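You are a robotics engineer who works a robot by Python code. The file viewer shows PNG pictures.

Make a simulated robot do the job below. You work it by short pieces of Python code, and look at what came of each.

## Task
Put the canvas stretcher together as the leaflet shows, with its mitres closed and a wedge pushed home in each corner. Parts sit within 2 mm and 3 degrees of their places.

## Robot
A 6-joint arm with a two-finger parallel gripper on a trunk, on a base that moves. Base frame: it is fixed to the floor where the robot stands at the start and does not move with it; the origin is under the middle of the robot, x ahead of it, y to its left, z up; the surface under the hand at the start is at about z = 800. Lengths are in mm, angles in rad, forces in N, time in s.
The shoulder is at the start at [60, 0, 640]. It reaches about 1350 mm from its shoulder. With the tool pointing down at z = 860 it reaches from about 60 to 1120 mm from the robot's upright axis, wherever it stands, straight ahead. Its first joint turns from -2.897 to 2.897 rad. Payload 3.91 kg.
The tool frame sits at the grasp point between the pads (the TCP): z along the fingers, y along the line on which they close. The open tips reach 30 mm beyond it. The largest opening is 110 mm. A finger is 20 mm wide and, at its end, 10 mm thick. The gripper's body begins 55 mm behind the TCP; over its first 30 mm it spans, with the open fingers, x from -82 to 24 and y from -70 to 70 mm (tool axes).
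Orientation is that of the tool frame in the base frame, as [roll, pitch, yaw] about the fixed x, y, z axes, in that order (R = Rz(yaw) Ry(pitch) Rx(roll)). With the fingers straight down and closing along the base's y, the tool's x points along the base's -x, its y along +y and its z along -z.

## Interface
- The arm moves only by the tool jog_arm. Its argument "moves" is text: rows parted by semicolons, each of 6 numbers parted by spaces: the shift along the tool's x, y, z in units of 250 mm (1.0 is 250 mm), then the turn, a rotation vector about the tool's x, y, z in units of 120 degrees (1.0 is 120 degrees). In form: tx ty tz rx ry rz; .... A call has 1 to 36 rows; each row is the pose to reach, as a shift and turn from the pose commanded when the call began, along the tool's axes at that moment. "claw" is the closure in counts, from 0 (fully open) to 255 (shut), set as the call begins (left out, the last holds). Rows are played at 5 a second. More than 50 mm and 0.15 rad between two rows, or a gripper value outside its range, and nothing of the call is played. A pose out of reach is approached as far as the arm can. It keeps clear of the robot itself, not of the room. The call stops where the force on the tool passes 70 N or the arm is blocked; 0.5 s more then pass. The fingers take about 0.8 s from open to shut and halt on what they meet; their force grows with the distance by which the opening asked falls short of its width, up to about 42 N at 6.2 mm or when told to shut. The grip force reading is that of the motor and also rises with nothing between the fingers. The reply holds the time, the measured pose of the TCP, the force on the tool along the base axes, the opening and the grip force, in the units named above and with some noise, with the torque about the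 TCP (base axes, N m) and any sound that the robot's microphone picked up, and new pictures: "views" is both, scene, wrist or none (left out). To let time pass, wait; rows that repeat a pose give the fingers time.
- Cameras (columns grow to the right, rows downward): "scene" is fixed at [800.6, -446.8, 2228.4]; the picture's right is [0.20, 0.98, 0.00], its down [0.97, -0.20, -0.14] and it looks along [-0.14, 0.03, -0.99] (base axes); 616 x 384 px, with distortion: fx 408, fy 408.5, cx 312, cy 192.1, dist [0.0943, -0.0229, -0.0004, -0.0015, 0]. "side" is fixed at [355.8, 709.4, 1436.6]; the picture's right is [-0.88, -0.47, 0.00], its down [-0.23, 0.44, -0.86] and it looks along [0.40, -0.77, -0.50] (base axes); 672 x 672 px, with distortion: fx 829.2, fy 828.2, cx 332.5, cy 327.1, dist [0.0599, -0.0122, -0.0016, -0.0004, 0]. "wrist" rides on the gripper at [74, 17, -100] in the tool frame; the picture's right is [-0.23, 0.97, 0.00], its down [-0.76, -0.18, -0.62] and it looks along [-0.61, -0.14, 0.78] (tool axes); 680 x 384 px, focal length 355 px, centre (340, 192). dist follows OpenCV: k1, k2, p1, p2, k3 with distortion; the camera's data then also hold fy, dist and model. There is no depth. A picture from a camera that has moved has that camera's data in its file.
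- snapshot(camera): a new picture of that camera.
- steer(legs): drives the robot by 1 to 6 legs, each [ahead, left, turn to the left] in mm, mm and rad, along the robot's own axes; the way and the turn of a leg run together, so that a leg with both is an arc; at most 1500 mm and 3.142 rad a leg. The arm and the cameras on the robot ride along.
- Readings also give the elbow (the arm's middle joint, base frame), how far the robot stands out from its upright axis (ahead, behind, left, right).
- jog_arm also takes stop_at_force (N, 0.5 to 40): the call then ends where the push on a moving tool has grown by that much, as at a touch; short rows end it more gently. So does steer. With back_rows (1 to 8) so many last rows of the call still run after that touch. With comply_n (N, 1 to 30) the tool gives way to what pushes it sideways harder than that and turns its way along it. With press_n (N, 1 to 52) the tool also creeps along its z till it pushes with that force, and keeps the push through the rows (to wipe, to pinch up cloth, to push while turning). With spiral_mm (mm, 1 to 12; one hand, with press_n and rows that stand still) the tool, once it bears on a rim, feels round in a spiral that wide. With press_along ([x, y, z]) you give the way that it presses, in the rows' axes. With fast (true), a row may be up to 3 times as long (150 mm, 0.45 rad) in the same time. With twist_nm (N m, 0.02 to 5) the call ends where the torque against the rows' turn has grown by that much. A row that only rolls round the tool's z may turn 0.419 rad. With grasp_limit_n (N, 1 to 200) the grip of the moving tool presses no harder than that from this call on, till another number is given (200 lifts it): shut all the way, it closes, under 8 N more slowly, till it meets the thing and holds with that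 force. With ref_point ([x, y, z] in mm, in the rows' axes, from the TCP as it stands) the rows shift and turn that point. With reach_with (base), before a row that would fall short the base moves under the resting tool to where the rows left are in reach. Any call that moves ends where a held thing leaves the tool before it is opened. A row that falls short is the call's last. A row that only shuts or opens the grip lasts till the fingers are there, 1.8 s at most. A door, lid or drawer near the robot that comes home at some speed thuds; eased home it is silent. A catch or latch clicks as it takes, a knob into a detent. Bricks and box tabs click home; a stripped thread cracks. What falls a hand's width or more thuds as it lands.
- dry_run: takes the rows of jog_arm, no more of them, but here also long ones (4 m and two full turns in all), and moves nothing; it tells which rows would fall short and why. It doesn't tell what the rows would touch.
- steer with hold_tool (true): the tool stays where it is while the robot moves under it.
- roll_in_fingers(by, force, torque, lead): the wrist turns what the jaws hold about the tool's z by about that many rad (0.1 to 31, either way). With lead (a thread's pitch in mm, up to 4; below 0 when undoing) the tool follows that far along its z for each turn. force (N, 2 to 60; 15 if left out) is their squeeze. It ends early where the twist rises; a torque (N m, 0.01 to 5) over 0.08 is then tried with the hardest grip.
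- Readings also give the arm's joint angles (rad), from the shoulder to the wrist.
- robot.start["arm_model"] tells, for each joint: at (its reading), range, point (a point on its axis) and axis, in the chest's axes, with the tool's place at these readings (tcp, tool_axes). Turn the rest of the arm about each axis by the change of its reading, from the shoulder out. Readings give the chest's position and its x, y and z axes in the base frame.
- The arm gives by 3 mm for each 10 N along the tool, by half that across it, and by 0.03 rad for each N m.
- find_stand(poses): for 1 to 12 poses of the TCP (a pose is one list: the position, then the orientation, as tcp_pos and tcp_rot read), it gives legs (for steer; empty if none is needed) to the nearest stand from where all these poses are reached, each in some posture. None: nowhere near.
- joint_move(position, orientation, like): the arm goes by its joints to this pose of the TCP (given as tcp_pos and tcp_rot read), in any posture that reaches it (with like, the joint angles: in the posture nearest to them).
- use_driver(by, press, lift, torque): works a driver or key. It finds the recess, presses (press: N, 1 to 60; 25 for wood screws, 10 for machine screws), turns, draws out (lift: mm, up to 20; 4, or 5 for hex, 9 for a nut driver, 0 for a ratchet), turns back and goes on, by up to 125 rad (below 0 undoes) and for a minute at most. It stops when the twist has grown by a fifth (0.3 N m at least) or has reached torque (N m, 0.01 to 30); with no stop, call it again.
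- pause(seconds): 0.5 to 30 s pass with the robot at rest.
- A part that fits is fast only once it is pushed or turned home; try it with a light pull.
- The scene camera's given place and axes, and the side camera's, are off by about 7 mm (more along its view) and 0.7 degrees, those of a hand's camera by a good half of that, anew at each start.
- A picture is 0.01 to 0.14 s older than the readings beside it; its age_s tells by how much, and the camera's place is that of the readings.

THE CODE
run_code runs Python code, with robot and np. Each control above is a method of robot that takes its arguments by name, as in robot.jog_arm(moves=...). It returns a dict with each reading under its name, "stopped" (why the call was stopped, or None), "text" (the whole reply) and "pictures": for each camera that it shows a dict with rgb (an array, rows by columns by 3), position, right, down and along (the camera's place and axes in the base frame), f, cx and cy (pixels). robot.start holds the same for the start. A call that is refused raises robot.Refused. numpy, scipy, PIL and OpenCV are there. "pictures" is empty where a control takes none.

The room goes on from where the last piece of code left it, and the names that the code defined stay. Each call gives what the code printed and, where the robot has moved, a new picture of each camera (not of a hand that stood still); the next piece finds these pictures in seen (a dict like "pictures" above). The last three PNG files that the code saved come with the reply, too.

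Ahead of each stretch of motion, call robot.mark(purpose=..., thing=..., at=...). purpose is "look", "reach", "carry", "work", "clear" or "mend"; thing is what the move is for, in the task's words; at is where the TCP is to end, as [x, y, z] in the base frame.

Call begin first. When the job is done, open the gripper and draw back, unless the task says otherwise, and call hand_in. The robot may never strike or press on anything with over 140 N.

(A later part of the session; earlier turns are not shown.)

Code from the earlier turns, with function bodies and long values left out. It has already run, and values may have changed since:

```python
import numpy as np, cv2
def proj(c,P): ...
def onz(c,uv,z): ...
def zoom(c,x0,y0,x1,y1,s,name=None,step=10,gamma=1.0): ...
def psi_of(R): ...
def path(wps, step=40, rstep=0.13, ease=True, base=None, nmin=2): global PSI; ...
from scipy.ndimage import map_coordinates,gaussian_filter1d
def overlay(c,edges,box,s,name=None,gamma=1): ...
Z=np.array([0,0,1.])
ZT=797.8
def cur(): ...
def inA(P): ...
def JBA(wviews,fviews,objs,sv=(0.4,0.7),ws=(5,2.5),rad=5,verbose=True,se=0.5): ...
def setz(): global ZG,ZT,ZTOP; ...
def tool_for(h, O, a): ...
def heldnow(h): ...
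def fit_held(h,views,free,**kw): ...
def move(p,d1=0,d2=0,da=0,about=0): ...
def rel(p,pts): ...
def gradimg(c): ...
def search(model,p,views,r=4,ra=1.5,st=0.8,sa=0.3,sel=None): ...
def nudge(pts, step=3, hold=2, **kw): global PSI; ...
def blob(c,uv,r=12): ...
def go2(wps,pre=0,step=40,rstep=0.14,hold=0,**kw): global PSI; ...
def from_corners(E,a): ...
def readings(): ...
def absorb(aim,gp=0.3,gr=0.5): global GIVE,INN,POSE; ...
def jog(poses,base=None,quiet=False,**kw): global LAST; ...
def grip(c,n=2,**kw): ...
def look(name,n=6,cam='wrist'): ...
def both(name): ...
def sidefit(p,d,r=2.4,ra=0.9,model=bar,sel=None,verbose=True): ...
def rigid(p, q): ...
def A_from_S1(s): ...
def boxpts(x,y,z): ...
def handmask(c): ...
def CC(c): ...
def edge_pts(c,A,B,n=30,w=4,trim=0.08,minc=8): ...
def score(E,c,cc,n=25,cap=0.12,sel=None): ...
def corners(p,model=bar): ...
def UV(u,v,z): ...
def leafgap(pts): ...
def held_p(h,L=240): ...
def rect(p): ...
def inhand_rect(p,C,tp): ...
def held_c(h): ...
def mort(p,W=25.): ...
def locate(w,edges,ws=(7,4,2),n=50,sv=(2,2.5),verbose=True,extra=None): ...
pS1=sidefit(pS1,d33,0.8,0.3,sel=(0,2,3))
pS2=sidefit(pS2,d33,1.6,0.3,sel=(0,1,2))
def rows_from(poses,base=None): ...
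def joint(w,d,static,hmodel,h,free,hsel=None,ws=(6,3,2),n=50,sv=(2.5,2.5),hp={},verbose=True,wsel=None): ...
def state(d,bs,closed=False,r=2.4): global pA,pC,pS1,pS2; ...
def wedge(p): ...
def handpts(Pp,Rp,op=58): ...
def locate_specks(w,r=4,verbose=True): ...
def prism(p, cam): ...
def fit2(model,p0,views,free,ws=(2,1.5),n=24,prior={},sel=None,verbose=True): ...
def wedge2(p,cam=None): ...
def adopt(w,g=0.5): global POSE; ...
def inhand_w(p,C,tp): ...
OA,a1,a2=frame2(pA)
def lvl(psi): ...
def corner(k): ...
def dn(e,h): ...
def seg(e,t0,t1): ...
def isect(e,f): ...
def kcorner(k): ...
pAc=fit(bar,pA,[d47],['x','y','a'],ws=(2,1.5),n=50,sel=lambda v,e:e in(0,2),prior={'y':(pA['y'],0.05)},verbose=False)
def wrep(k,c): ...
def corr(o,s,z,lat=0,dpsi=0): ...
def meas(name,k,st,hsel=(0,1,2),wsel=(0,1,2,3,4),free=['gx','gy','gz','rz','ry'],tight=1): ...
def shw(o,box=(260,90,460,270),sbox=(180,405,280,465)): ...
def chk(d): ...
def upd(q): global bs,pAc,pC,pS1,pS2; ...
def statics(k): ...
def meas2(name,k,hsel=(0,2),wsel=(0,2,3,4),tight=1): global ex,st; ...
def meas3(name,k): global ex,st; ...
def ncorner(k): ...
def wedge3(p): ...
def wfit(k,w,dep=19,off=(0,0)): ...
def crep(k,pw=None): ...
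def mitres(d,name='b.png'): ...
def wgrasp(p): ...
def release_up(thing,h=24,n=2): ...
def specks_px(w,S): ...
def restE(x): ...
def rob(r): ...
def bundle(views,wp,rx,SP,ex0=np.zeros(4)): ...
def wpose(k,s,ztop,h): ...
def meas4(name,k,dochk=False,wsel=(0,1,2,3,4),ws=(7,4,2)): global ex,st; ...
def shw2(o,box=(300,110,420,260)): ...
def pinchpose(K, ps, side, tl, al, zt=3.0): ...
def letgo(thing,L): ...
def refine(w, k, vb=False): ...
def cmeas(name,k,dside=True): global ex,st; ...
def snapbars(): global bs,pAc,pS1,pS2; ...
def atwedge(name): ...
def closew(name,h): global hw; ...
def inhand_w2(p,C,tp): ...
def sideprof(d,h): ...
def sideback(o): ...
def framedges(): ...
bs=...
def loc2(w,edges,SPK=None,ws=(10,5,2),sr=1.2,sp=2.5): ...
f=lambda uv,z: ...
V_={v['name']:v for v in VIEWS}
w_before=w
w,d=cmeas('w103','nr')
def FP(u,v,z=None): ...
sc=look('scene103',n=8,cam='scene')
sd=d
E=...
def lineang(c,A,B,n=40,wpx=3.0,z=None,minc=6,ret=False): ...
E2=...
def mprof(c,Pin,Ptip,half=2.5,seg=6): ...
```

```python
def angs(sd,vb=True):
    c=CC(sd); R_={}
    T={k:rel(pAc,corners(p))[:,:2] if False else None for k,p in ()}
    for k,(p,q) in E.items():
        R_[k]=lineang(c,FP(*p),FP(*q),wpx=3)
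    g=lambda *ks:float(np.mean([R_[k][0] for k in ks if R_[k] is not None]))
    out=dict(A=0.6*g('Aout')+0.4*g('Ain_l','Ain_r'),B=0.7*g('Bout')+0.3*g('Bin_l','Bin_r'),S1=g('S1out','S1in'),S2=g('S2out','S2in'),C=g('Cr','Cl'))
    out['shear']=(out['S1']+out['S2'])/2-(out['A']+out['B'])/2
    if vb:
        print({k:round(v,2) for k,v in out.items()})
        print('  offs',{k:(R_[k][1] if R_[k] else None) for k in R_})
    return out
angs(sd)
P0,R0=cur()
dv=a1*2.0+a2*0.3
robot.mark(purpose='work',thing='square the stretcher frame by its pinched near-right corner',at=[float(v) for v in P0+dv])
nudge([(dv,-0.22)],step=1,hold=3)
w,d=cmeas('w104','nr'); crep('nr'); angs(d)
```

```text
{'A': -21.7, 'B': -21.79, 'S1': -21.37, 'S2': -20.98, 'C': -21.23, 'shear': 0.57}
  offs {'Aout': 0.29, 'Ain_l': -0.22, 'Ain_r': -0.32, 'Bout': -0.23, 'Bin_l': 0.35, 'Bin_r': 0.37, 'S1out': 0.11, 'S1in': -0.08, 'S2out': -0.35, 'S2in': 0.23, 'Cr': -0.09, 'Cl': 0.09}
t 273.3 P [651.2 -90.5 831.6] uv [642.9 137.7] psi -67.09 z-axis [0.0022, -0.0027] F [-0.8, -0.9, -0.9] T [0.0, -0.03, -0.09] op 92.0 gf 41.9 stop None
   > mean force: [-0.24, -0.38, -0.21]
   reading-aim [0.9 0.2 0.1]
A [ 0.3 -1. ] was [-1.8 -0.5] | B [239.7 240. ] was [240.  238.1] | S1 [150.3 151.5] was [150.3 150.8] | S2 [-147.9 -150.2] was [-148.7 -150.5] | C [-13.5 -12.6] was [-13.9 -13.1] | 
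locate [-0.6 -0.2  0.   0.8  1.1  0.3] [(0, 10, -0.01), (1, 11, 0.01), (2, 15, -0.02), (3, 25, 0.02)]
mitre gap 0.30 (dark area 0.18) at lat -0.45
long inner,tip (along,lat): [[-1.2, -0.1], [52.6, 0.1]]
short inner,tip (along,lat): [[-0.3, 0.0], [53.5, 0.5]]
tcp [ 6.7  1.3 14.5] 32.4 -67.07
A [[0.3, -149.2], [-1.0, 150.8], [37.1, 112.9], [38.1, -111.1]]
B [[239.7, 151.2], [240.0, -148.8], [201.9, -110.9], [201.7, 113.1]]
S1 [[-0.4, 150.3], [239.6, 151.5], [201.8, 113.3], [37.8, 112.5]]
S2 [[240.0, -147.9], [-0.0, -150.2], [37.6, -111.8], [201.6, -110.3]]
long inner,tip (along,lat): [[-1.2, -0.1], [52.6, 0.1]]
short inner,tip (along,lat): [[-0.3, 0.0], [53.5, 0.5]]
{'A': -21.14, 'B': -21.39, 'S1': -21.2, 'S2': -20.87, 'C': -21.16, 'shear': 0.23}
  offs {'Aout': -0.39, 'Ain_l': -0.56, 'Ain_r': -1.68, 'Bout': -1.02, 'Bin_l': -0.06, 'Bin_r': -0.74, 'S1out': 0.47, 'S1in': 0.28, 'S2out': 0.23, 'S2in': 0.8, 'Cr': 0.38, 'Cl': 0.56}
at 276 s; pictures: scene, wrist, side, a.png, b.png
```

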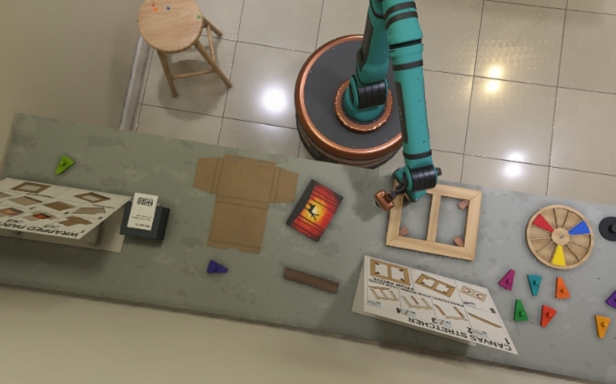

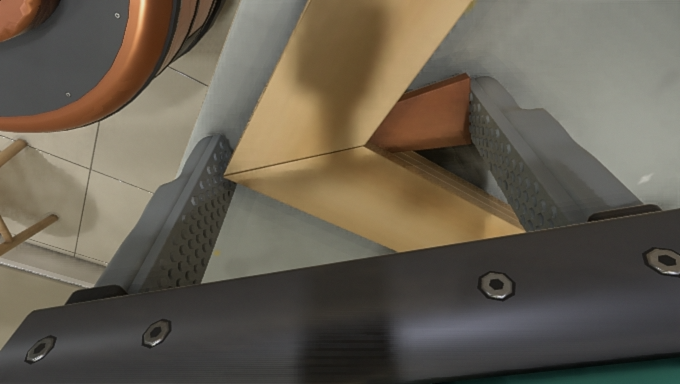

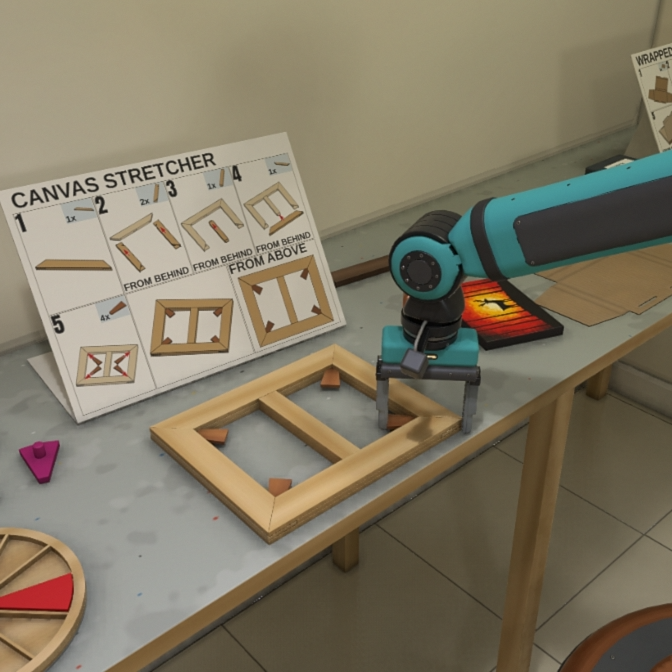

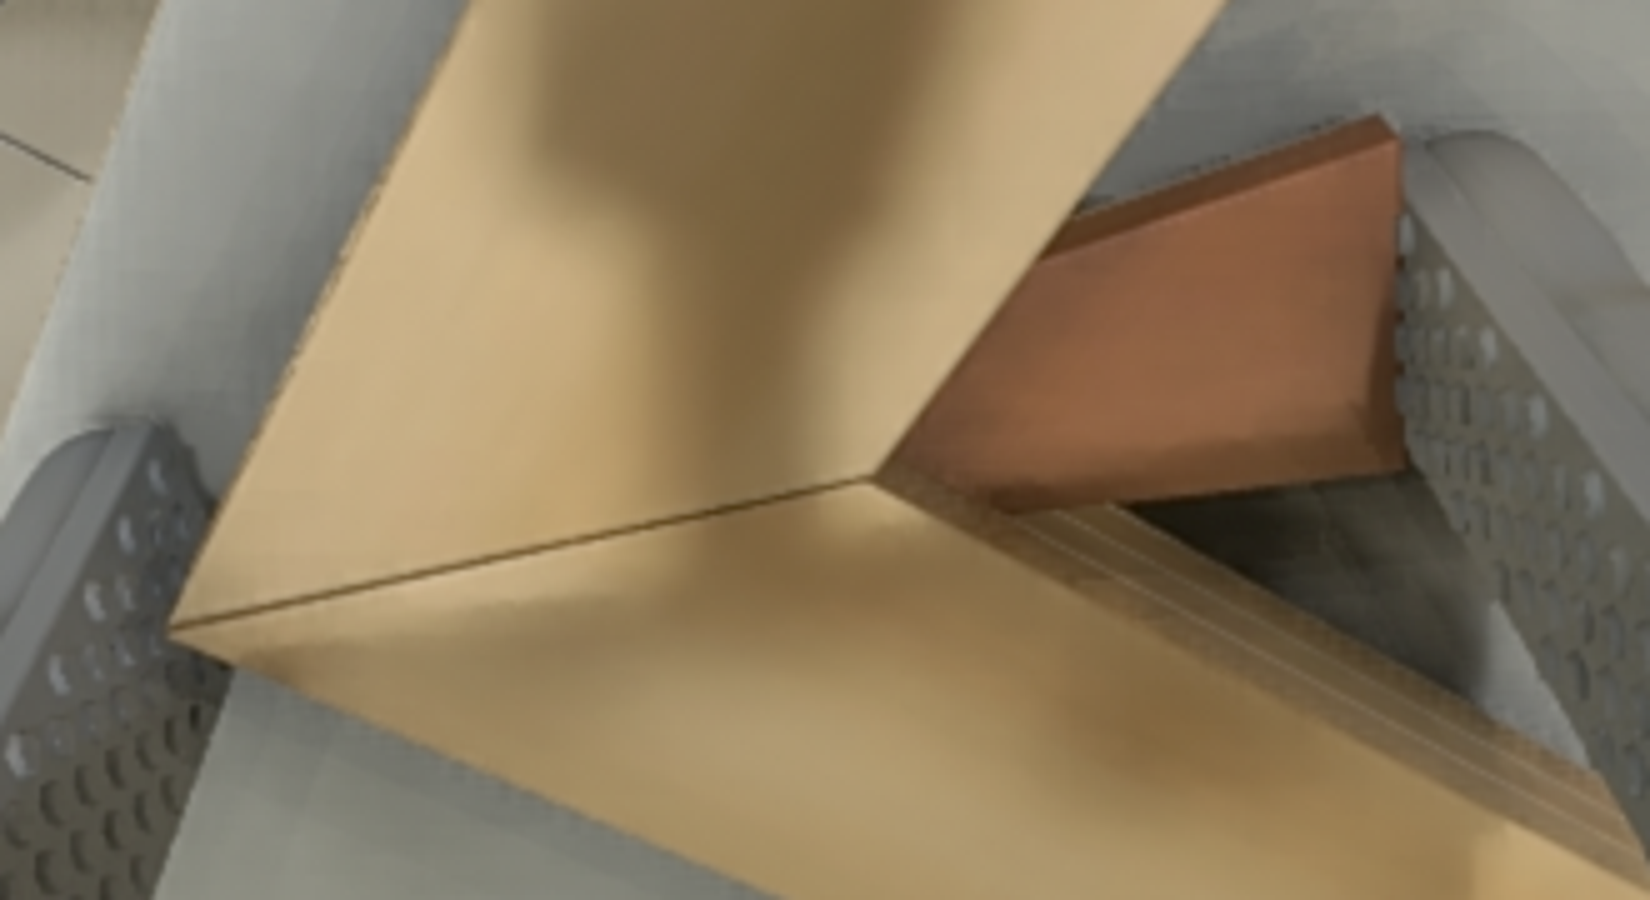

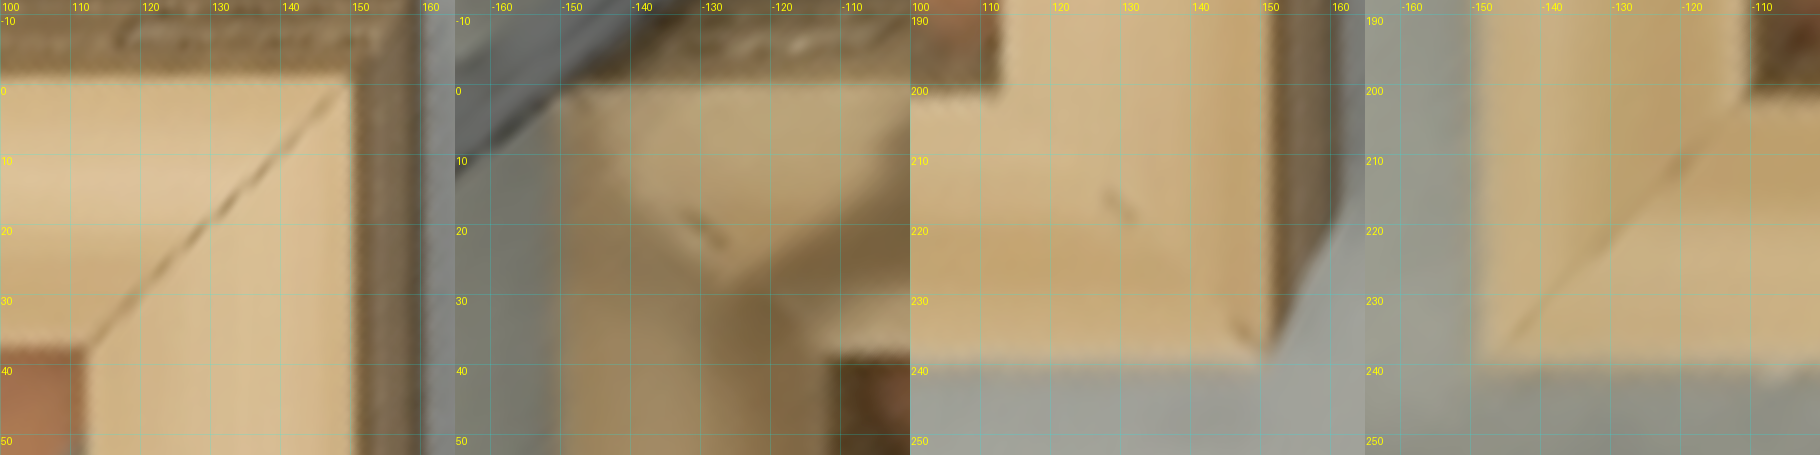

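```python
def setE():
    global E
    def ends(p):
        c=np.array(corners(p)); return np.array([[(q-OA)@a1,(q-OA)@a2] for q in c])
    cA,cB,c1,c2=[ends(p) for p in(pAc,bs,pS1,pS2)]
    def sg(c,i,j,t0,t1): return (tuple(c[i]+(c[j]-c[i])*t0),tuple(c[i]+(c[j]-c[i])*t1))
    E.update({'Aout':sg(cA,0,1,.2,.96),'Ain_l':sg(cA,3,2,.59,.88),'Ain_r':sg(cA,3,2,.12,.41),'Bout':sg(cB,1,0,.04,.96),'Bin_l':sg(cB,2,3,.59,.88),'Bin_r':sg(cB,2,3,.12,.41),
      'S1out':sg(c1,0,1,.04,.96),'S1in':sg(c1,3,2,.13,.87),'S2out':sg(c2,1,0,.2,.96),'S2in':sg(c2,2,3,.13,.87)})
    return cA,cB,c1,c2
cs=setE(); print(np.round(cs,1))
sc=look('scene104',n=8,cam='scene')
E_=dict(E); E_['Aout']=((-0.3,20),(-1,140)); E_['S2out']=((100,-149.2),(230,-148))
for k,(p,q) in E_.items():
    print(k,'scene',lineang(CC(sc),FP(*p),FP(*q),wpx=2.0),'side',lineang(CC(d),FP(*E[k][0]),FP(*E[k][1]),wpx=2.5))
E2={'Aout':((0.3,-146),(0.1,-90)),'Ain':((38.1,-96),(37.9,-50)),'S2out':((4,-150.2),(60,-149.7)),'S2in':((42,-111.8),(85,-111.4))}
print({k:lineang(CC(w),FP(*p),FP(*q),wpx=4,minc=3) for k,(p,q) in E2.items()})
print('nr wrist',mprof(w,FP(37.9,-111.5),FP(0.1,-149.7),half=1.6))
for k,(p,q) in {'nl':((37.5,112.7),(-0.7,150.5)),'fl':((201.8,113.2),(239.7,151.3)),'fr':((201.8,-110.6),(240,-148.4))}.items():
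    print(k,mprof(d,FP(*p),FP(*q),half=3))
```

```text
[[[   0.3 -149.2]
  [  -1.   150.8]
  [  37.1  112.9]
  [  38.1 -111.1]]

 [[ 239.7  151.2]
  [ 240.  -148.8]
  [ 201.9 -110.9]
  [ 201.7  113.1]]

 [[  -0.4  150.3]
  [ 239.6  151.5]
  [ 201.8  113.3]
  [  37.8  112.5]]

 [[ 240.  -147.9]
  [  -0.  -150.2]
  [  37.6 -111.8]
  [ 201.6 -110.3]]]
Aout scene (-21.45, -0.77, 40, 0.37, 0.09) side (-21.27, 0.25, 40, 0.09, 0.01)
Ain_l scene (-21.4, -0.03, 40, 0.24, 0.11) side (-20.99, -0.26, 40, 0.07, 0.04)
Ain_r scene (-20.2, 0.86, 40, 2.67, 1.26) side (-20.89, -0.37, 40, 0.1, 0.05)
Bout scene (-21.35, 0.03, 40, 0.26, 0.03) side (-21.42, -0.25, 40, 0.09, 0.01)
Bin_l scene (-21.47, -0.14, 40, 0.32, 0.15) side (-21.47, 0.41, 40, 0.1, 0.05)
Bin_r scene (-21.65, -0.18, 40, 0.18, 0.08) side (-21.18, 0.44, 40, 0.08, 0.04)
S1out scene (-21.08, -1.25, 40, 0.2, 0.03) side (-21.16, 0.08, 40, 0.03, 0.0)
S1in scene (-20.95, -0.1, 40, 0.17, 0.04) side (-21.23, -0.09, 40, 0.08, 0.02)
S2out scene (-20.98, 0.06, 40, 0.34, 0.08) side (-20.91, -0.35, 38, 0.21, 0.03)
S2in scene (-21.2, -0.13, 40, 0.47, 0.12) side (-20.85, 0.2, 38, 0.1, 0.02)
Cr scene (-21.27, 0.34, 40, 0.21, 0.04) side (-21.22, 0.38, 40, 0.07, 0.01)
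Cl scene (-21.27, -0.04, 40, 0.47, 0.1) side (-21.1, 0.56, 40, 0.06, 0.01)
{'Aout': (-21.27, 0.08, 40, 0.08, 0.04), 'Ain': (-21.01, 0.06, 32, 0.03, 0.03), 'S2out': (-20.98, 0.07, 40, 0.08, 0.04), 'S2in': (-21.06, 0.03, 40, 0.06, 0.04)}
nr wrist [0.24, 0.23, 0.25, 0.29, 0.28, 0.25]
nl [0.27, 0.28, 0.28, 0.28, 0.21, 0.12]
fl [0.01, -0.05, 0.15, 0.05, 0.0, 0.08]
fr [0.04, 0.23, 0.16, 0.24, 0.12, 0.08]
at 279 s; pictures: none, as the robot has not moved
```

```python
P0,R0=cur(); ps0=psi_of(R0)
Pe=np.array([545.,-115.,985.])
print(P0,ps0, np.round(np.array([p[0] for p in path([(P0+Z*35,ps0,0),(Pe,ps0,0)])]),1) if True else '')
```

```text
Traceback (most recent call last):
  File "code158", line 4, in <module>
    print(P0,ps0, np.round(np.array([p[0] for p in path([(P0+Z*35,ps0,0),(Pe,ps0,0)])]),1) if True else '')
                                     ~^^^
IndexError: invalid index to scalar variable.
at 279 s; pictures: none, as the robot has not moved
```

```python
P0,R0=cur(); ps0=psi_of(R0)
if abs(ps0)<3.2: ps0=np.degrees(ps0)
assert abs(ps0+67.1)<1.5, ps0
Pe=np.array([560.,-115.,985.])
pp=path([(P0+Z*36,ps0,0),(Pe,ps0,0)])
poses=pp[0] if isinstance(pp,tuple) else pp
print(type(pp),len(pp))
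for q in poses: print(np.round(q[0],1), round(psi_of(q[1]),1))
```

```text
<class 'tuple'> 2
[651.2 -90.5 851. ] -67.1
[648.4 -91.2 889.5] -67.1
[632.  -95.7 924.2] -67.1
[ 606.5 -102.5  952.6] -67.1
[ 576.3 -110.6  975.4] -67.1
[ 560. -115.  985.] -67.1
at 279 s; pictures: none, as the robot has not moved
```

```python
robot.mark(purpose='clear',thing='finished canvas stretcher',at=[float(v) for v in Pe])
jog([(P0,R0),(P0,R0)]+list(poses),claw=0)
w,d=both('final'); upd(chk(d)); snapbars(); mitres(d)
cs=setE(); print(np.round(cs,1)); angs(d)
zoom(d,140,330,480,550,5,'a.png',step=1000)
```

```text
t 281.2 P [ 559.8 -113.6  985.4] uv [564.8  84.7] psi -67.05 z-axis [0.0009, -0.0009] F [0.0, -0.2, 0.1] T [-0.06, 0.01, -0.01] op 109.9 gf 0.1 stop None
   reading-aim [-0.5  2.9  0.9]
A [ 0.3 -1. ] was [ 0.3 -1. ] | B [239.7 240. ] was [239.7 240. ] | S1 [150.3 151.5] was [150.3 151.5] | S2 [-148.  -149.9] was [-147.9 -150.2] | C [-13.5 -12.6] was [-13.5 -12.6] | 
[[[   0.3 -149.8]
  [  -1.   150.2]
  [  37.1  112.4]
  [  38.1 -111.6]]

 [[ 239.7  151.8]
  [ 240.  -148.2]
  [ 201.9 -110.3]
  [ 201.7  113.7]]

 [[  -0.7  150.3]
  [ 239.3  151.5]
  [ 201.5  113.3]
  [  37.5  112.5]]

 [[ 240.1 -148. ]
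  [   0.1 -149.9]
  [  37.8 -111.6]
  [ 201.8 -110.3]]]
{'A': -21.12, 'B': -21.41, 'S1': -21.2, 'S2': -21.04, 'C': -21.16, 'shear': 0.15}
  offs {'Aout': 0.22, 'Ain_l': -0.26, 'Ain_r': -0.37, 'Bout': -0.27, 'Bin_l': 0.42, 'Bin_r': 0.46, 'S1out': 0.09, 'S1in': -0.11, 'S2out': -0.2, 'S2in': 0.22, 'Cr': 0.4, 'Cl': 0.57}
at 281 s; pictures: scene, wrist, side, b.png, a.png
```

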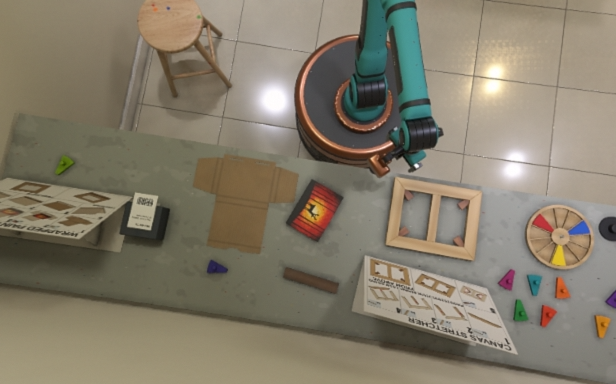

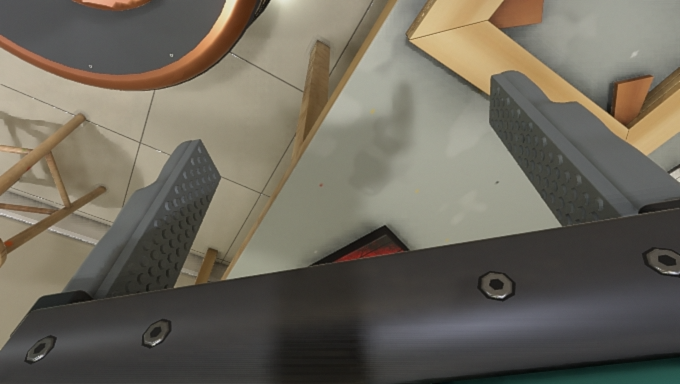

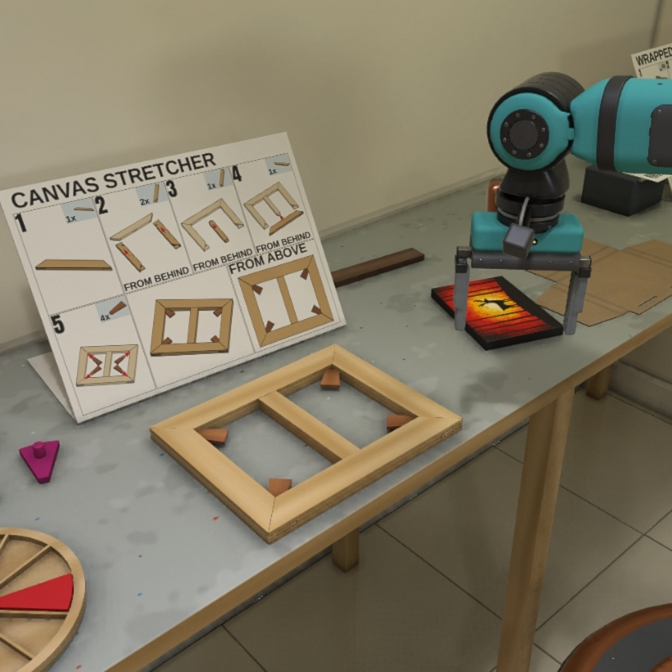

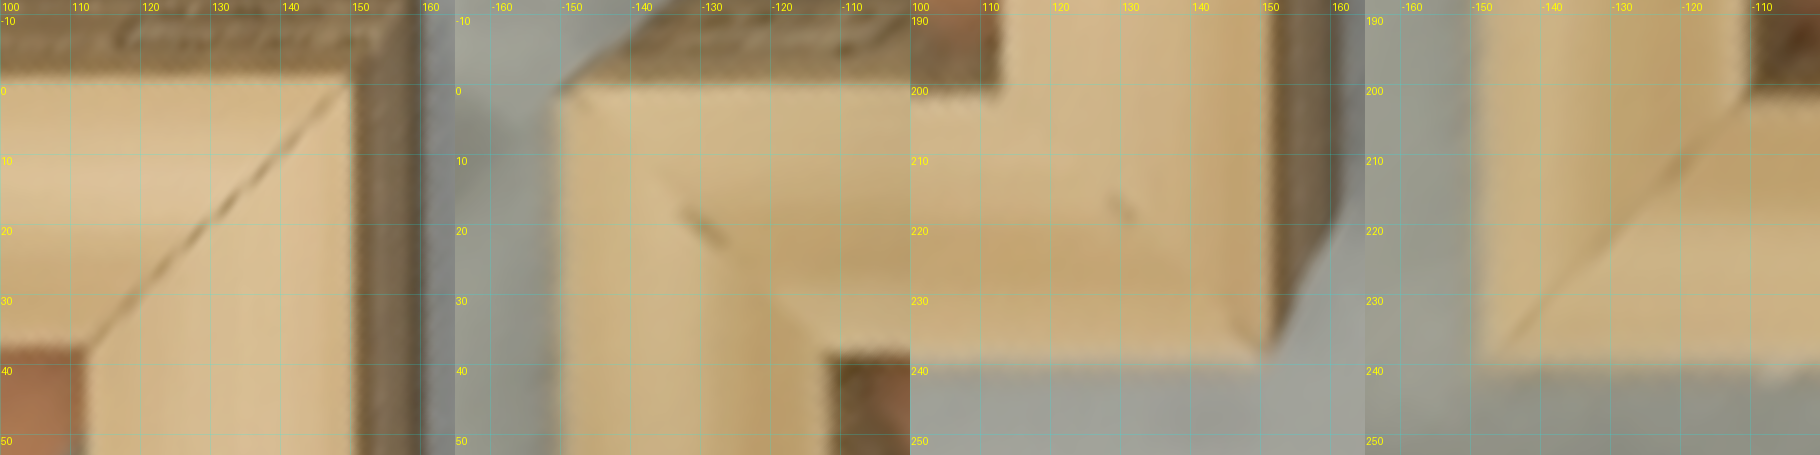

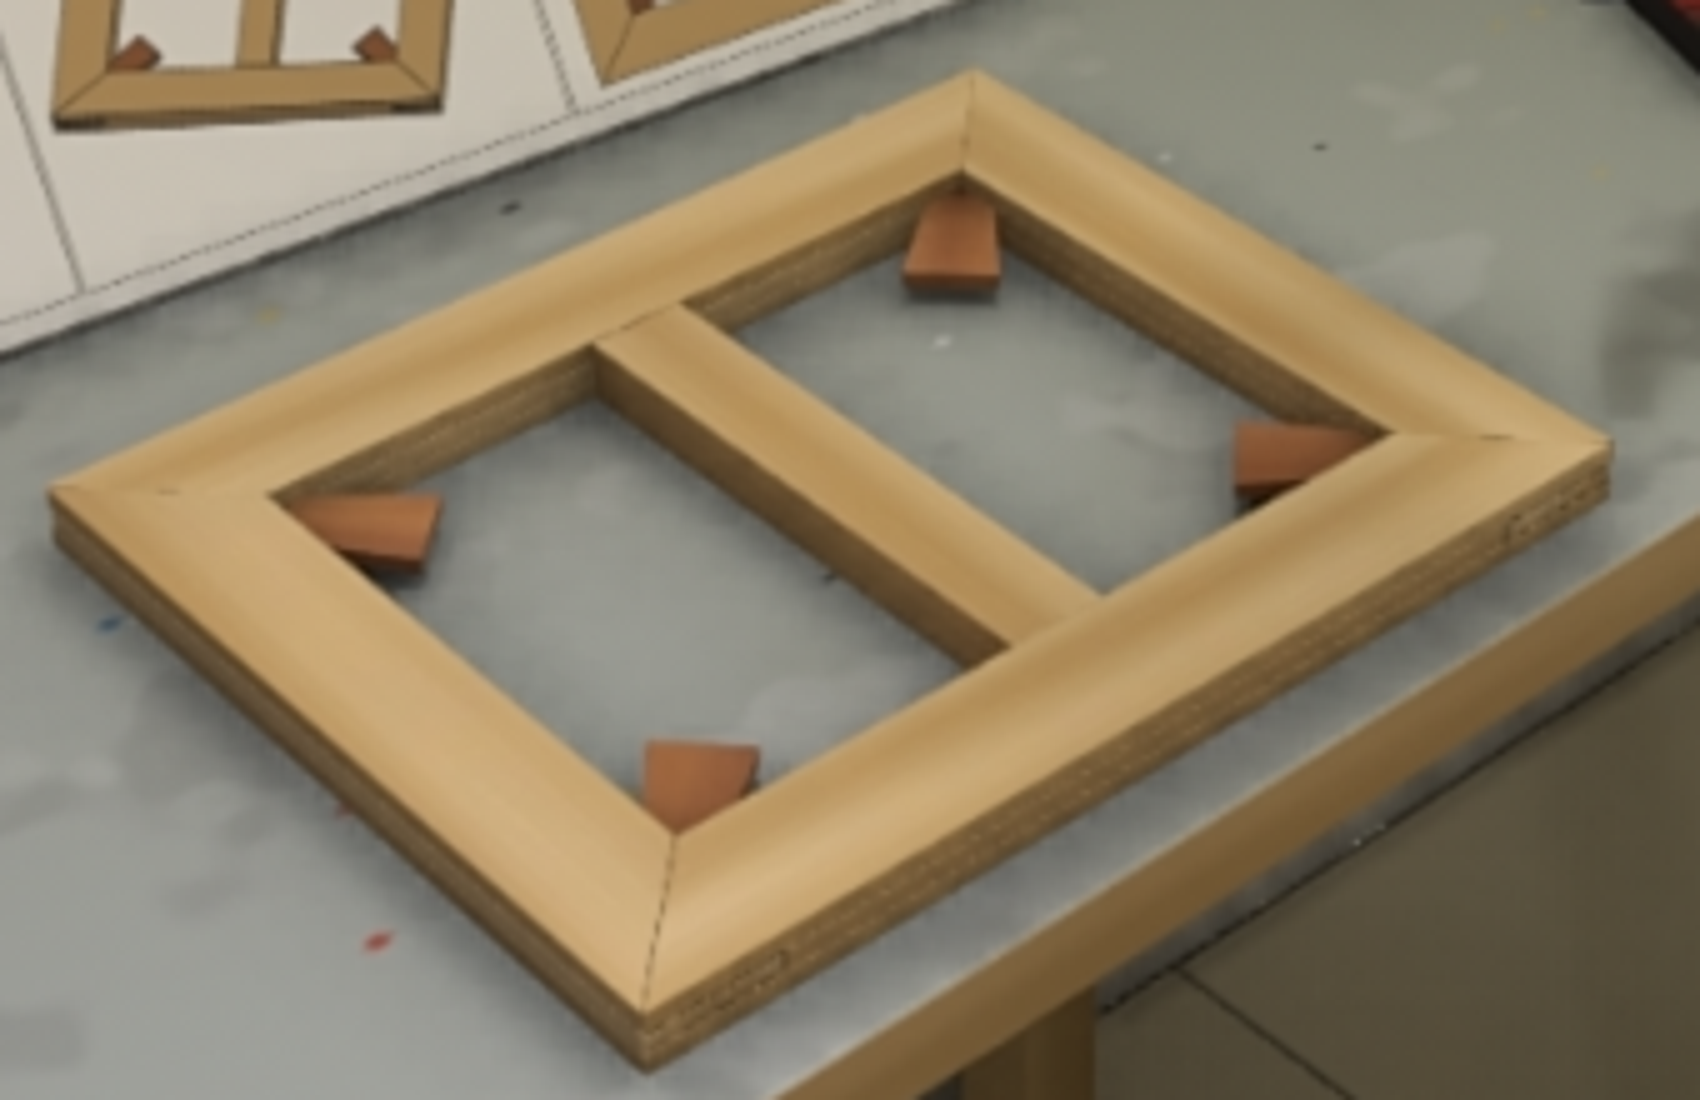

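```python
cA,cB,c1,c2=cs
inn={'nl':(cA[2]+c1[3])/2,'nr':(cA[3]+c2[2])/2,'fl':(cB[3]+c1[2])/2,'fr':(cB[2]+c2[3])/2}
dirs={'nl':(-1,1),'nr':(-1,-1),'fl':(1,1),'fr':(1,-1)}
fa=-21.17
b1=np.array([np.cos(np.radians(fa)),np.sin(np.radians(fa)),0]); b2=np.array([-b1[1],b1[0],0])
scf=look('scene_final',n=8,cam='scene')
ims=[]
from PIL import Image, ImageDraw
def rect_view(c,K,e,n,z,x0=-50,x1=10,y0=-25,y1=25,s=7):
    xs=np.arange(x0,x1,1/s); ys=np.arange(y0,y1,1/s); X,Y=np.meshgrid(xs,ys)
    P=K[None]+X.reshape(-1,1)*e+Y.reshape(-1,1)*n; P[:,2]=z
    uv=np.array(proj(c,P)).reshape(-1,2)
    I=np.stack([map_coordinates(c['rgb'][...,k].astype(float),[uv[:,1],uv[:,0]],order=3) for k in range(3)],1).reshape(X.shape+(3,))
    im=Image.fromarray(np.clip(I*1.25,0,255).astype('uint8')); dr=ImageDraw.Draw(im)
    T=lambda x,y:((x-x0)*s,(y-y0)*s)
    dr.line([T(10,-7.4),T(-38.4,-13),T(-38.4,13),T(10,7.4)],fill=(0,0,255),width=1)
    return im
rows=[]
for c in(CC(d),CC(scf)):
    r=[]
    for k in inn:
        K=FP(*inn[k]); e=(dirs[k][0]*b1+dirs[k][1]*b2)/np.sqrt(2); n=np.array([-e[1],e[0],0])
        r.append(np.array(rect_view(c,K,e,n,ZT+11.0)))
    rows.append(np.concatenate(r,1))
Image.fromarray(np.concatenate(rows,0)).save('a.png')
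def edge_off(c,K,e,n,p,q,z,wpx=2.0):
    A=K+e*p[0]+n*p[1]; B=K+e*q[0]+n*q[1]; A[2]=B[2]=z
    r=lineang(c,A,B,n=20,wpx=wpx,minc=3)
    if r is None: return None
    a0=np.degrees(np.arctan2(*(B-A)[1::-1])); da=(r[0]-a0+45)%90-45
    return r[1],round(float(da),1)
for k in inn:
    K=FP(*inn[k]); e=(dirs[k][0]*b1+dirs[k][1]*b2)/np.sqrt(2); n=np.array([-e[1],e[0],0])
    print(k,'back(off,ang)',edge_off(CC(d),K,e,n,(-38.4,10),(-38.4,-10),ZT+11.0),
      'L',edge_off(CC(d),K,e,n,(-35,12.6),(-20,10.9),ZT+11.0),'R',edge_off(CC(d),K,e,n,(-35,-12.6),(-20,-10.9),ZT+11.0))
```

```text
nl back(off,ang) (-0.85, -1.6) L (2.26, 1.3) R (0.71, 0.8)
nr back(off,ang) (-1.37, 0.3) L (1.27, -11.4) R (-1.3, -5.1)
fl back(off,ang) (-2.24, -0.6) L (0.41, -3.2) R (0.84, 1.5)
fr back(off,ang) (-3.04, 0.9) L (-0.25, -0.7) R (0.06, 1.8)
at 281 s; pictures: a.png
```

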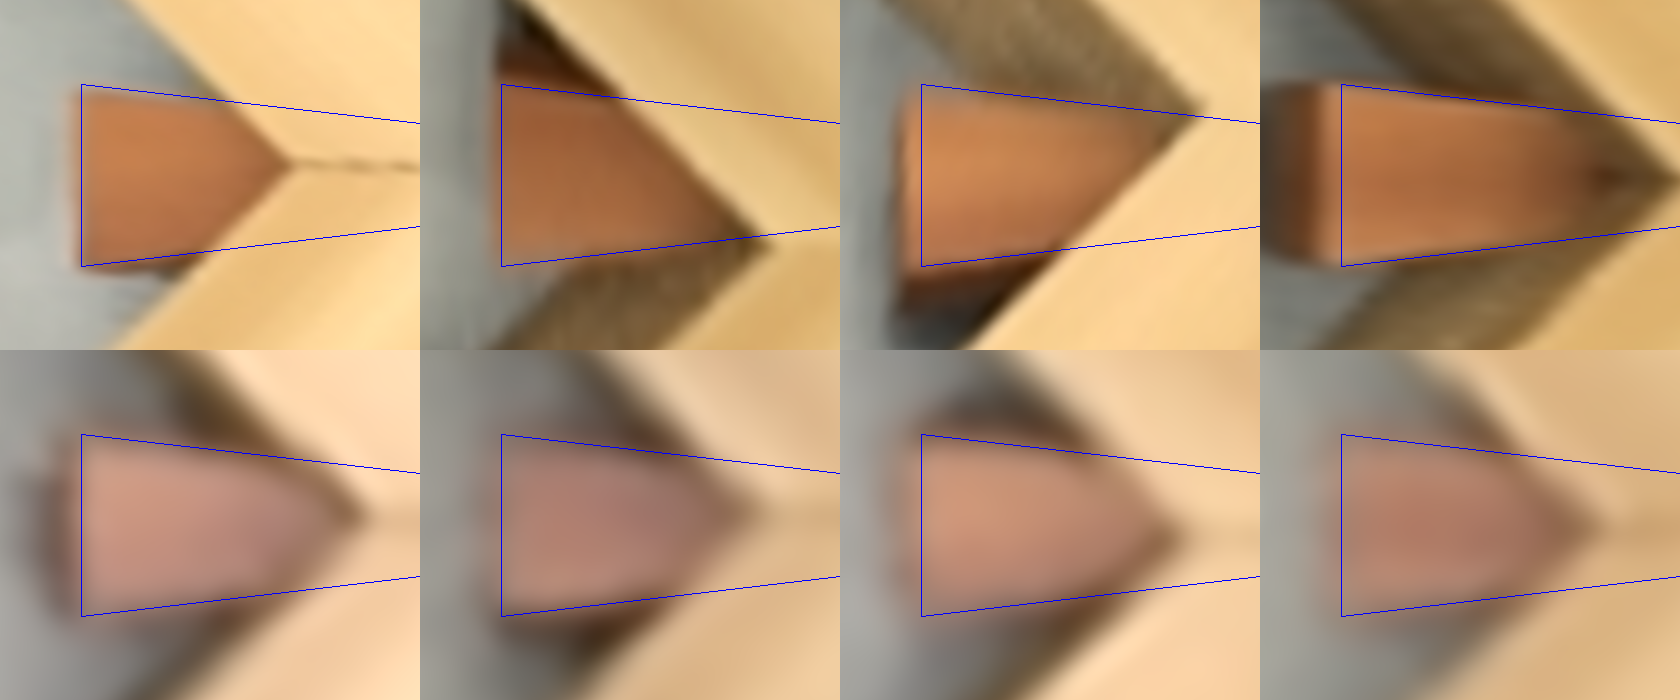

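```python
def wmeas(c,k,zw=10.3,wpx=2.5):
    K=FP(*inn[k]); s1,s2=dirs[k]; e=(s1*b1+s2*b2)/np.sqrt(2); n=np.array([-e[1],e[0],0])
    def off(A,B,nrm,w_=wpx,z=None):
        r=lineang(c,A,B,n=24,wpx=w_,minc=3)
        if r is None: return np.nan
        e3=(B-A)/np.linalg.norm(B-A); n3=np.array([-e3[1],e3[0],0]); return r[1]*(n3@nrm)
    # outer top edges next to the corner
    T=K+38*(s1*b1+s2*b2)
    oL=off(T-s2*b2*8,T-s2*b2*70,s1*b1); oS=off(T-s1*b1*8,T-s1*b1*70,s2*b2)
    iL=off(K-s2*b2*30,K-s2*b2*80,s1*b1); iS=off(K-s1*b1*30,K-s1*b1*80,s2*b2)
    cal_=((oL+iL)/2+(oS+iS)/2)/np.sqrt(2)
    A=K+e*(-40)+n*9; B=K+e*(-40)-n*9; A[2]=B[2]=ZT+zw
    bk=off(A,B,e)-40
    return round(cal_,2),round(bk-cal_,2)
names=[k for k in V_ if k.startswith('side_w')]
for nm in names[10:]:
    c=CC(V_[nm]); print(nm,{k:wmeas(c,k) for k in('fl','fr','nl')})
print('now',{k:wmeas(CC(d),k) for k in inn})
zoom(w,400,0,680,190,6,'a.png',step=1000)
```

```text
side_w57 {'fl': (np.float64(3.48), np.float64(-43.34)), 'fr': (np.float64(2.14), np.float64(-42.35)), 'nl': (np.float64(0.79), np.float64(-41.75))}
side_w58 {'fl': (np.float64(0.15), np.float64(-37.79)), 'fr': (np.float64(2.17), np.float64(-42.72)), 'nl': (np.float64(-0.51), np.float64(-40.35))}
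side_w59 {'fl': (np.float64(-1.52), np.float64(-37.96)), 'fr': (np.float64(1.91), np.float64(-44.09)), 'nl': (np.float64(-0.63), np.float64(-40.18))}
side_w60 {'fl': (np.float64(-1.91), np.float64(-39.52)), 'fr': (np.float64(1.87), np.float64(-44.08)), 'nl': (np.float64(-0.52), np.float64(-40.2))}
side_w64 {'fl': (np.float64(-1.9), np.float64(-39.46)), 'fr': (np.float64(0.99), np.float64(-43.16)), 'nl': (np.float64(-0.55), np.float64(-40.32))}
side_w65 {'fl': (np.float64(-1.91), np.float64(-39.46)), 'fr': (np.float64(0.37), np.float64(nan)), 'nl': (np.float64(-0.55), np.float64(-40.15))}
side_w66 {'fl': (np.float64(-1.9), np.float64(-39.46)), 'fr': (np.float64(0.51), np.float64(nan)), 'nl': (np.float64(-0.56), np.float64(-40.2))}
side_w67 {'fl': (np.float64(-1.84), np.float64(-39.53)), 'fr': (np.float64(-0.27), np.float64(nan)), 'nl': (np.float64(-0.56), np.float64(-40.24))}
side_w68 {'fl': (np.float64(-1.83), np.float64(-39.53)), 'fr': (np.float64(-0.39), np.float64(-50.87)), 'nl': (np.float64(-0.55), np.float64(-40.22))}
side_w69 {'fl': (np.float64(-1.83), np.float64(-39.55)), 'fr': (np.float64(1.67), np.float64(-41.36)), 'nl': (np.float64(-0.55), np.float64(-40.2))}
side_w70 {'fl': (np.float64(-1.83), np.float64(-39.55)), 'fr': (np.float64(1.8), np.float64(-41.88)), 'nl': (np.float64(-0.54), np.float64(-40.31))}
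side_w71 {'fl': (np.float64(-1.82), np.float64(-39.6)), 'fr': (np.float64(3.55), np.float64(-40.64)), 'nl': (np.float64(-0.52), np.float64(-40.32))}
side_w73 {'fl': (np.float64(-1.82), np.float64(-39.62)), 'fr': (np.float64(3.54), np.float64(-50.89)), 'nl': (np.float64(-0.52), np.float64(-40.32))}
side_w74 {'fl': (np.float64(-1.33), np.float64(-39.77)), 'fr': (np.float64(2.35), np.float64(-49.86)), 'nl': (np.float64(-0.44), np.float64(-40.34))}
side_w75 {'fl': (np.float64(-1.07), np.float64(-39.46)), 'fr': (np.float64(-0.56), np.float64(-47.08)), 'nl': (np.float64(0.01), np.float64(-40.92))}
side_w76 {'fl': (np.float64(-1.06), np.float64(-39.48)), 'fr': (np.float64(-0.59), np.float64(-39.82)), 'nl': (np.float64(0.01), np.float64(-40.9))}
side_w79 {'fl': (np.float64(-1.0), np.float64(-39.44)), 'fr': (np.float64(0.16), np.float64(-40.13)), 'nl': (np.float64(-0.06), np.float64(-41.73))}
side_w80 {'fl': (np.float64(-0.98), np.float64(-39.43)), 'fr': (np.float64(-0.15), np.float64(-36.33)), 'nl': (np.float64(-0.07), np.float64(nan))}
side_w81 {'fl': (np.float64(-0.99), np.float64(-39.45)), 'fr': (np.float64(-1.95), np.float64(-40.63)), 'nl': (np.float64(-0.08), np.float64(nan))}
side_w82 {'fl': (np.float64(-0.98), np.float64(-39.45)), 'fr': (np.float64(-0.65), np.float64(-42.34)), 'nl': (np.float64(-0.08), np.float64(nan))}
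side_w83 {'fl': (np.float64(-0.99), np.float64(-39.47)), 'fr': (np.float64(-0.48), np.float64(-40.34)), 'nl': (np.float64(-0.08), np.float64(nan))}
side_w84 {'fl': (np.float64(-0.98), np.float64(-39.5)), 'fr': (np.float64(-0.66), np.float64(-44.06)), 'nl': (np.float64(-0.08), np.float64(nan))}
side_w85 {'fl': (np.float64(-0.88), np.float64(-39.69)), 'fr': (np.float64(1.77), np.float64(-41.63)), 'nl': (np.float64(0.24), np.float64(-44.04))}
side_w86 {'fl': (np.float64(-0.22), np.float64(-41.01)), 'fr': (np.float64(0.62), np.float64(-41.02)), 'nl': (np.float64(0.7), np.float64(-45.33))}
side_w87 {'fl': (np.float64(nan), np.float64(nan)), 'fr': (np.float64(0.78), np.float64(-39.89)), 'nl': (np.float64(0.44), np.float64(-44.56))}
side_w89 {'fl': (np.float64(nan), np.float64(nan)), 'fr': (np.float64(-1.15), np.float64(-39.22)), 'nl': (np.float64(0.06), np.float64(-41.42))}
side_w90 {'fl': (np.float64(-0.83), np.float64(-40.06)), 'fr': (np.float64(-0.46), np.float64(-39.91)), 'nl': (np.float64(0.07), np.float64(-40.21))}
now {'nl': (np.float64(0.17), np.float64(-40.23)), 'nr': (np.float64(-0.25), np.float64(-39.53)), 'fl': (np.float64(-0.24), np.float64(-40.21)), 'fr': (np.float64(0.12), np.float64(-40.49))}
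at 281 s; pictures: a.png
```

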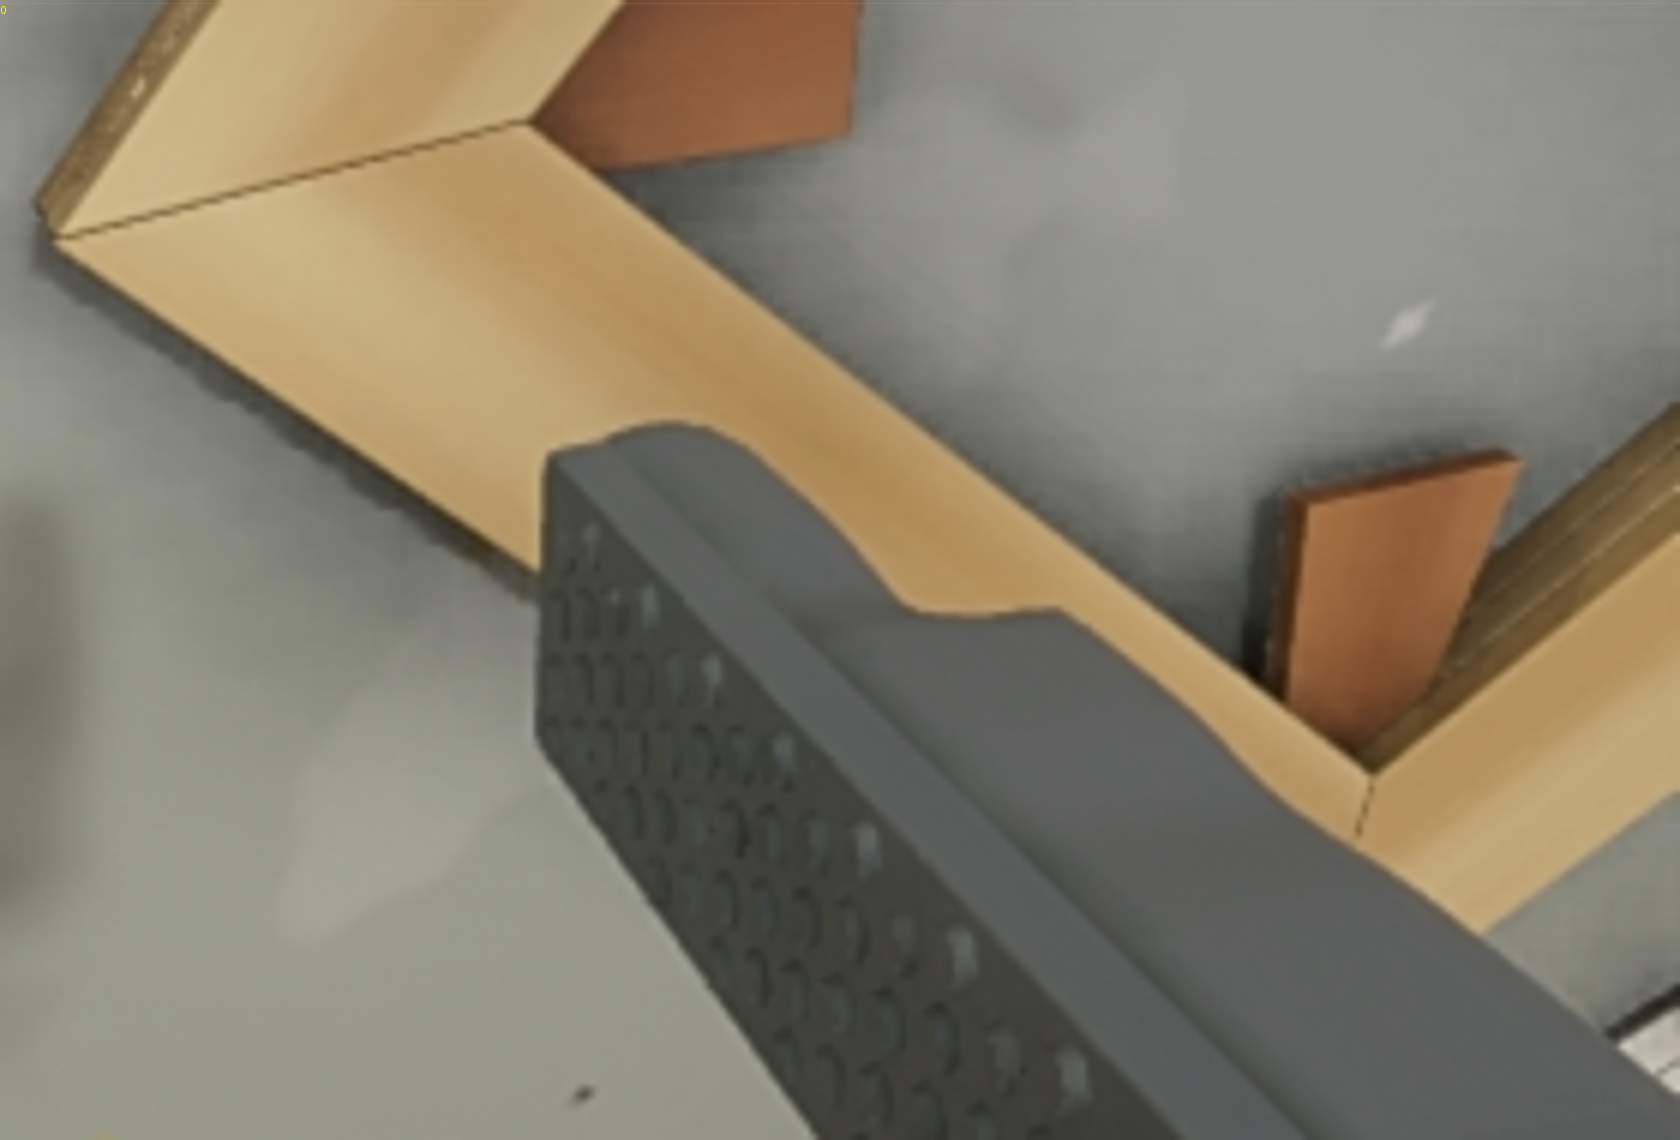

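```python
s0=robot.start['pictures']['scene']['rgb'].astype(float); s1=scf['rgb'].astype(float)
df=np.abs(s0*(s1.mean()/s0.mean())-s1).max(2)
top=np.concatenate([s0,s1],1)
bot=np.concatenate([np.repeat(np.clip(df*4,0,255)[...,None],3,2),0.5*s0+0.5*s1],1)
Image.fromarray(np.clip(np.concatenate([top,bot],0),0,255).astype('uint8')).resize((1848,1152),Image.BICUBIC).save('a.png')
```

```text
at 281 s; pictures: a.png
```

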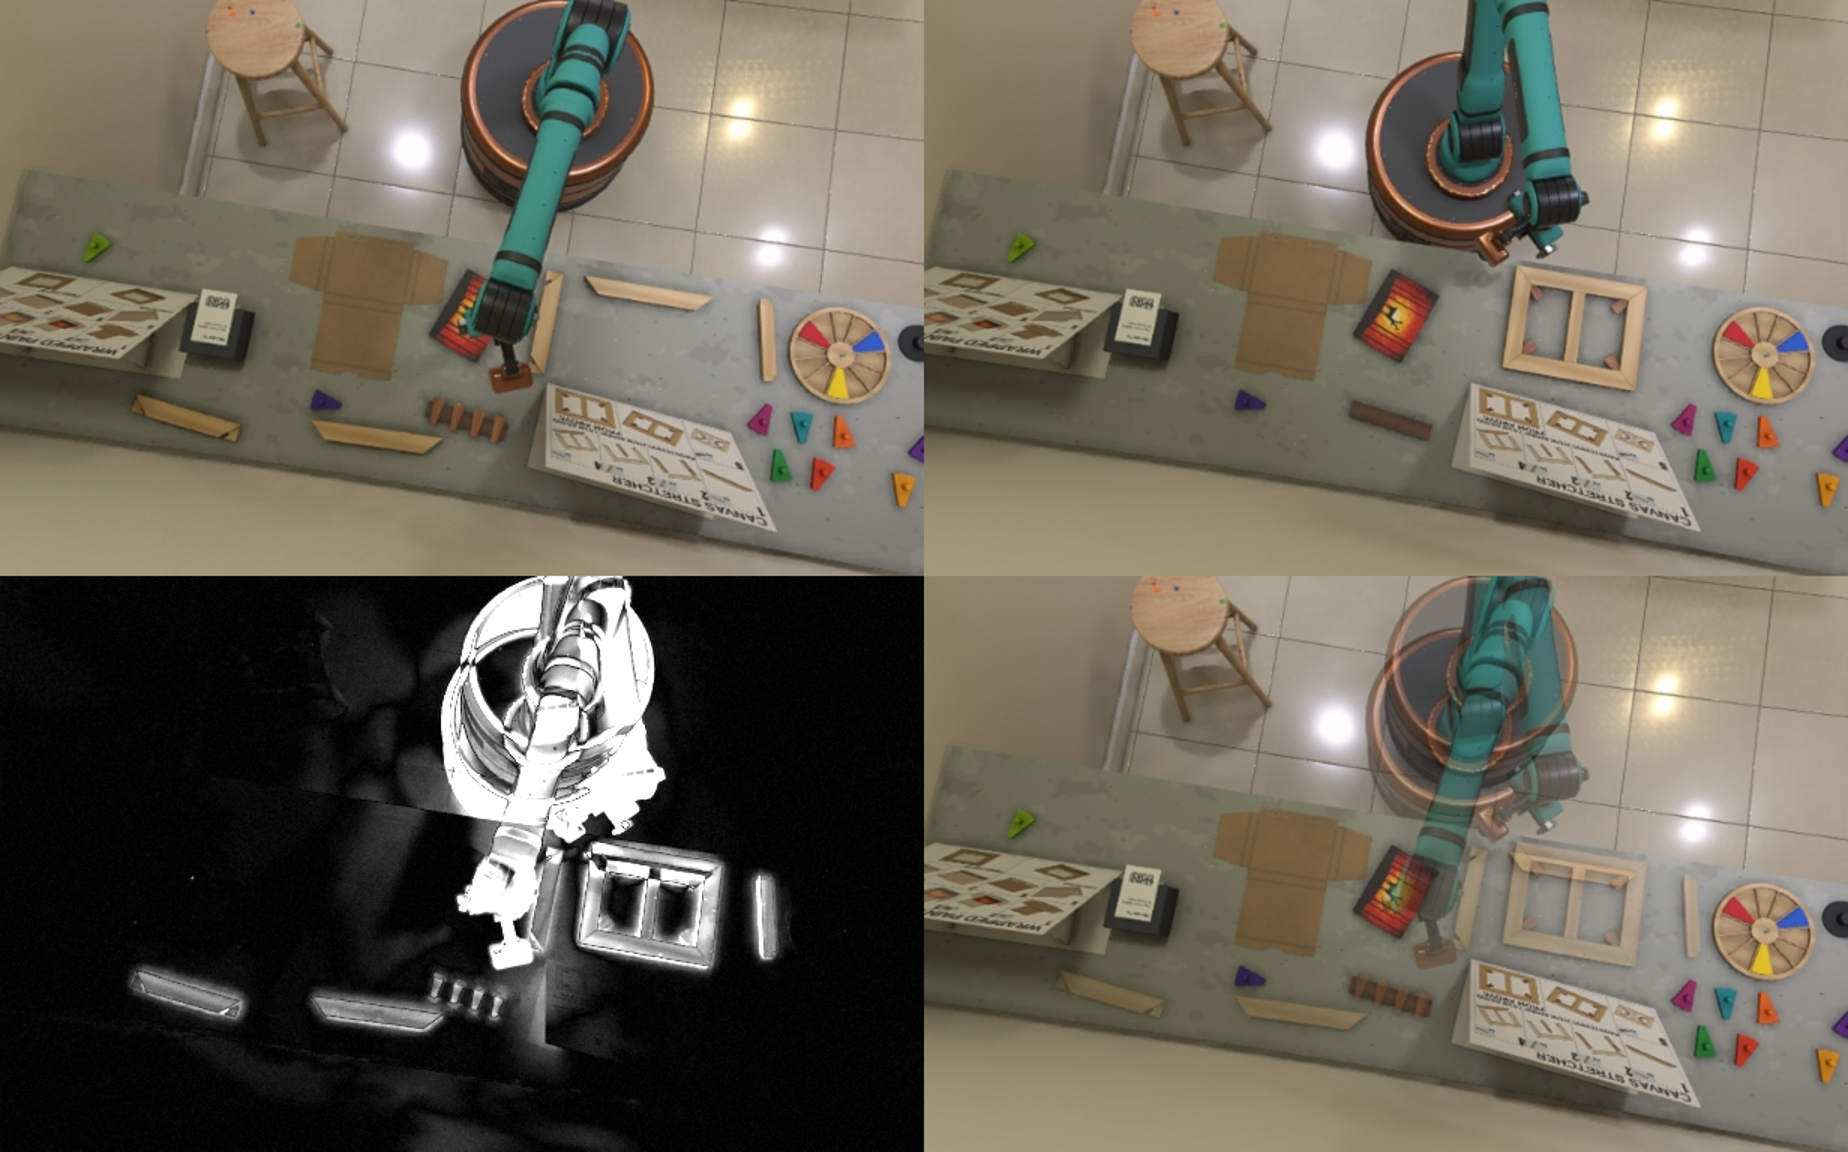

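Request:
hand_in()

```text
Handed in.
```

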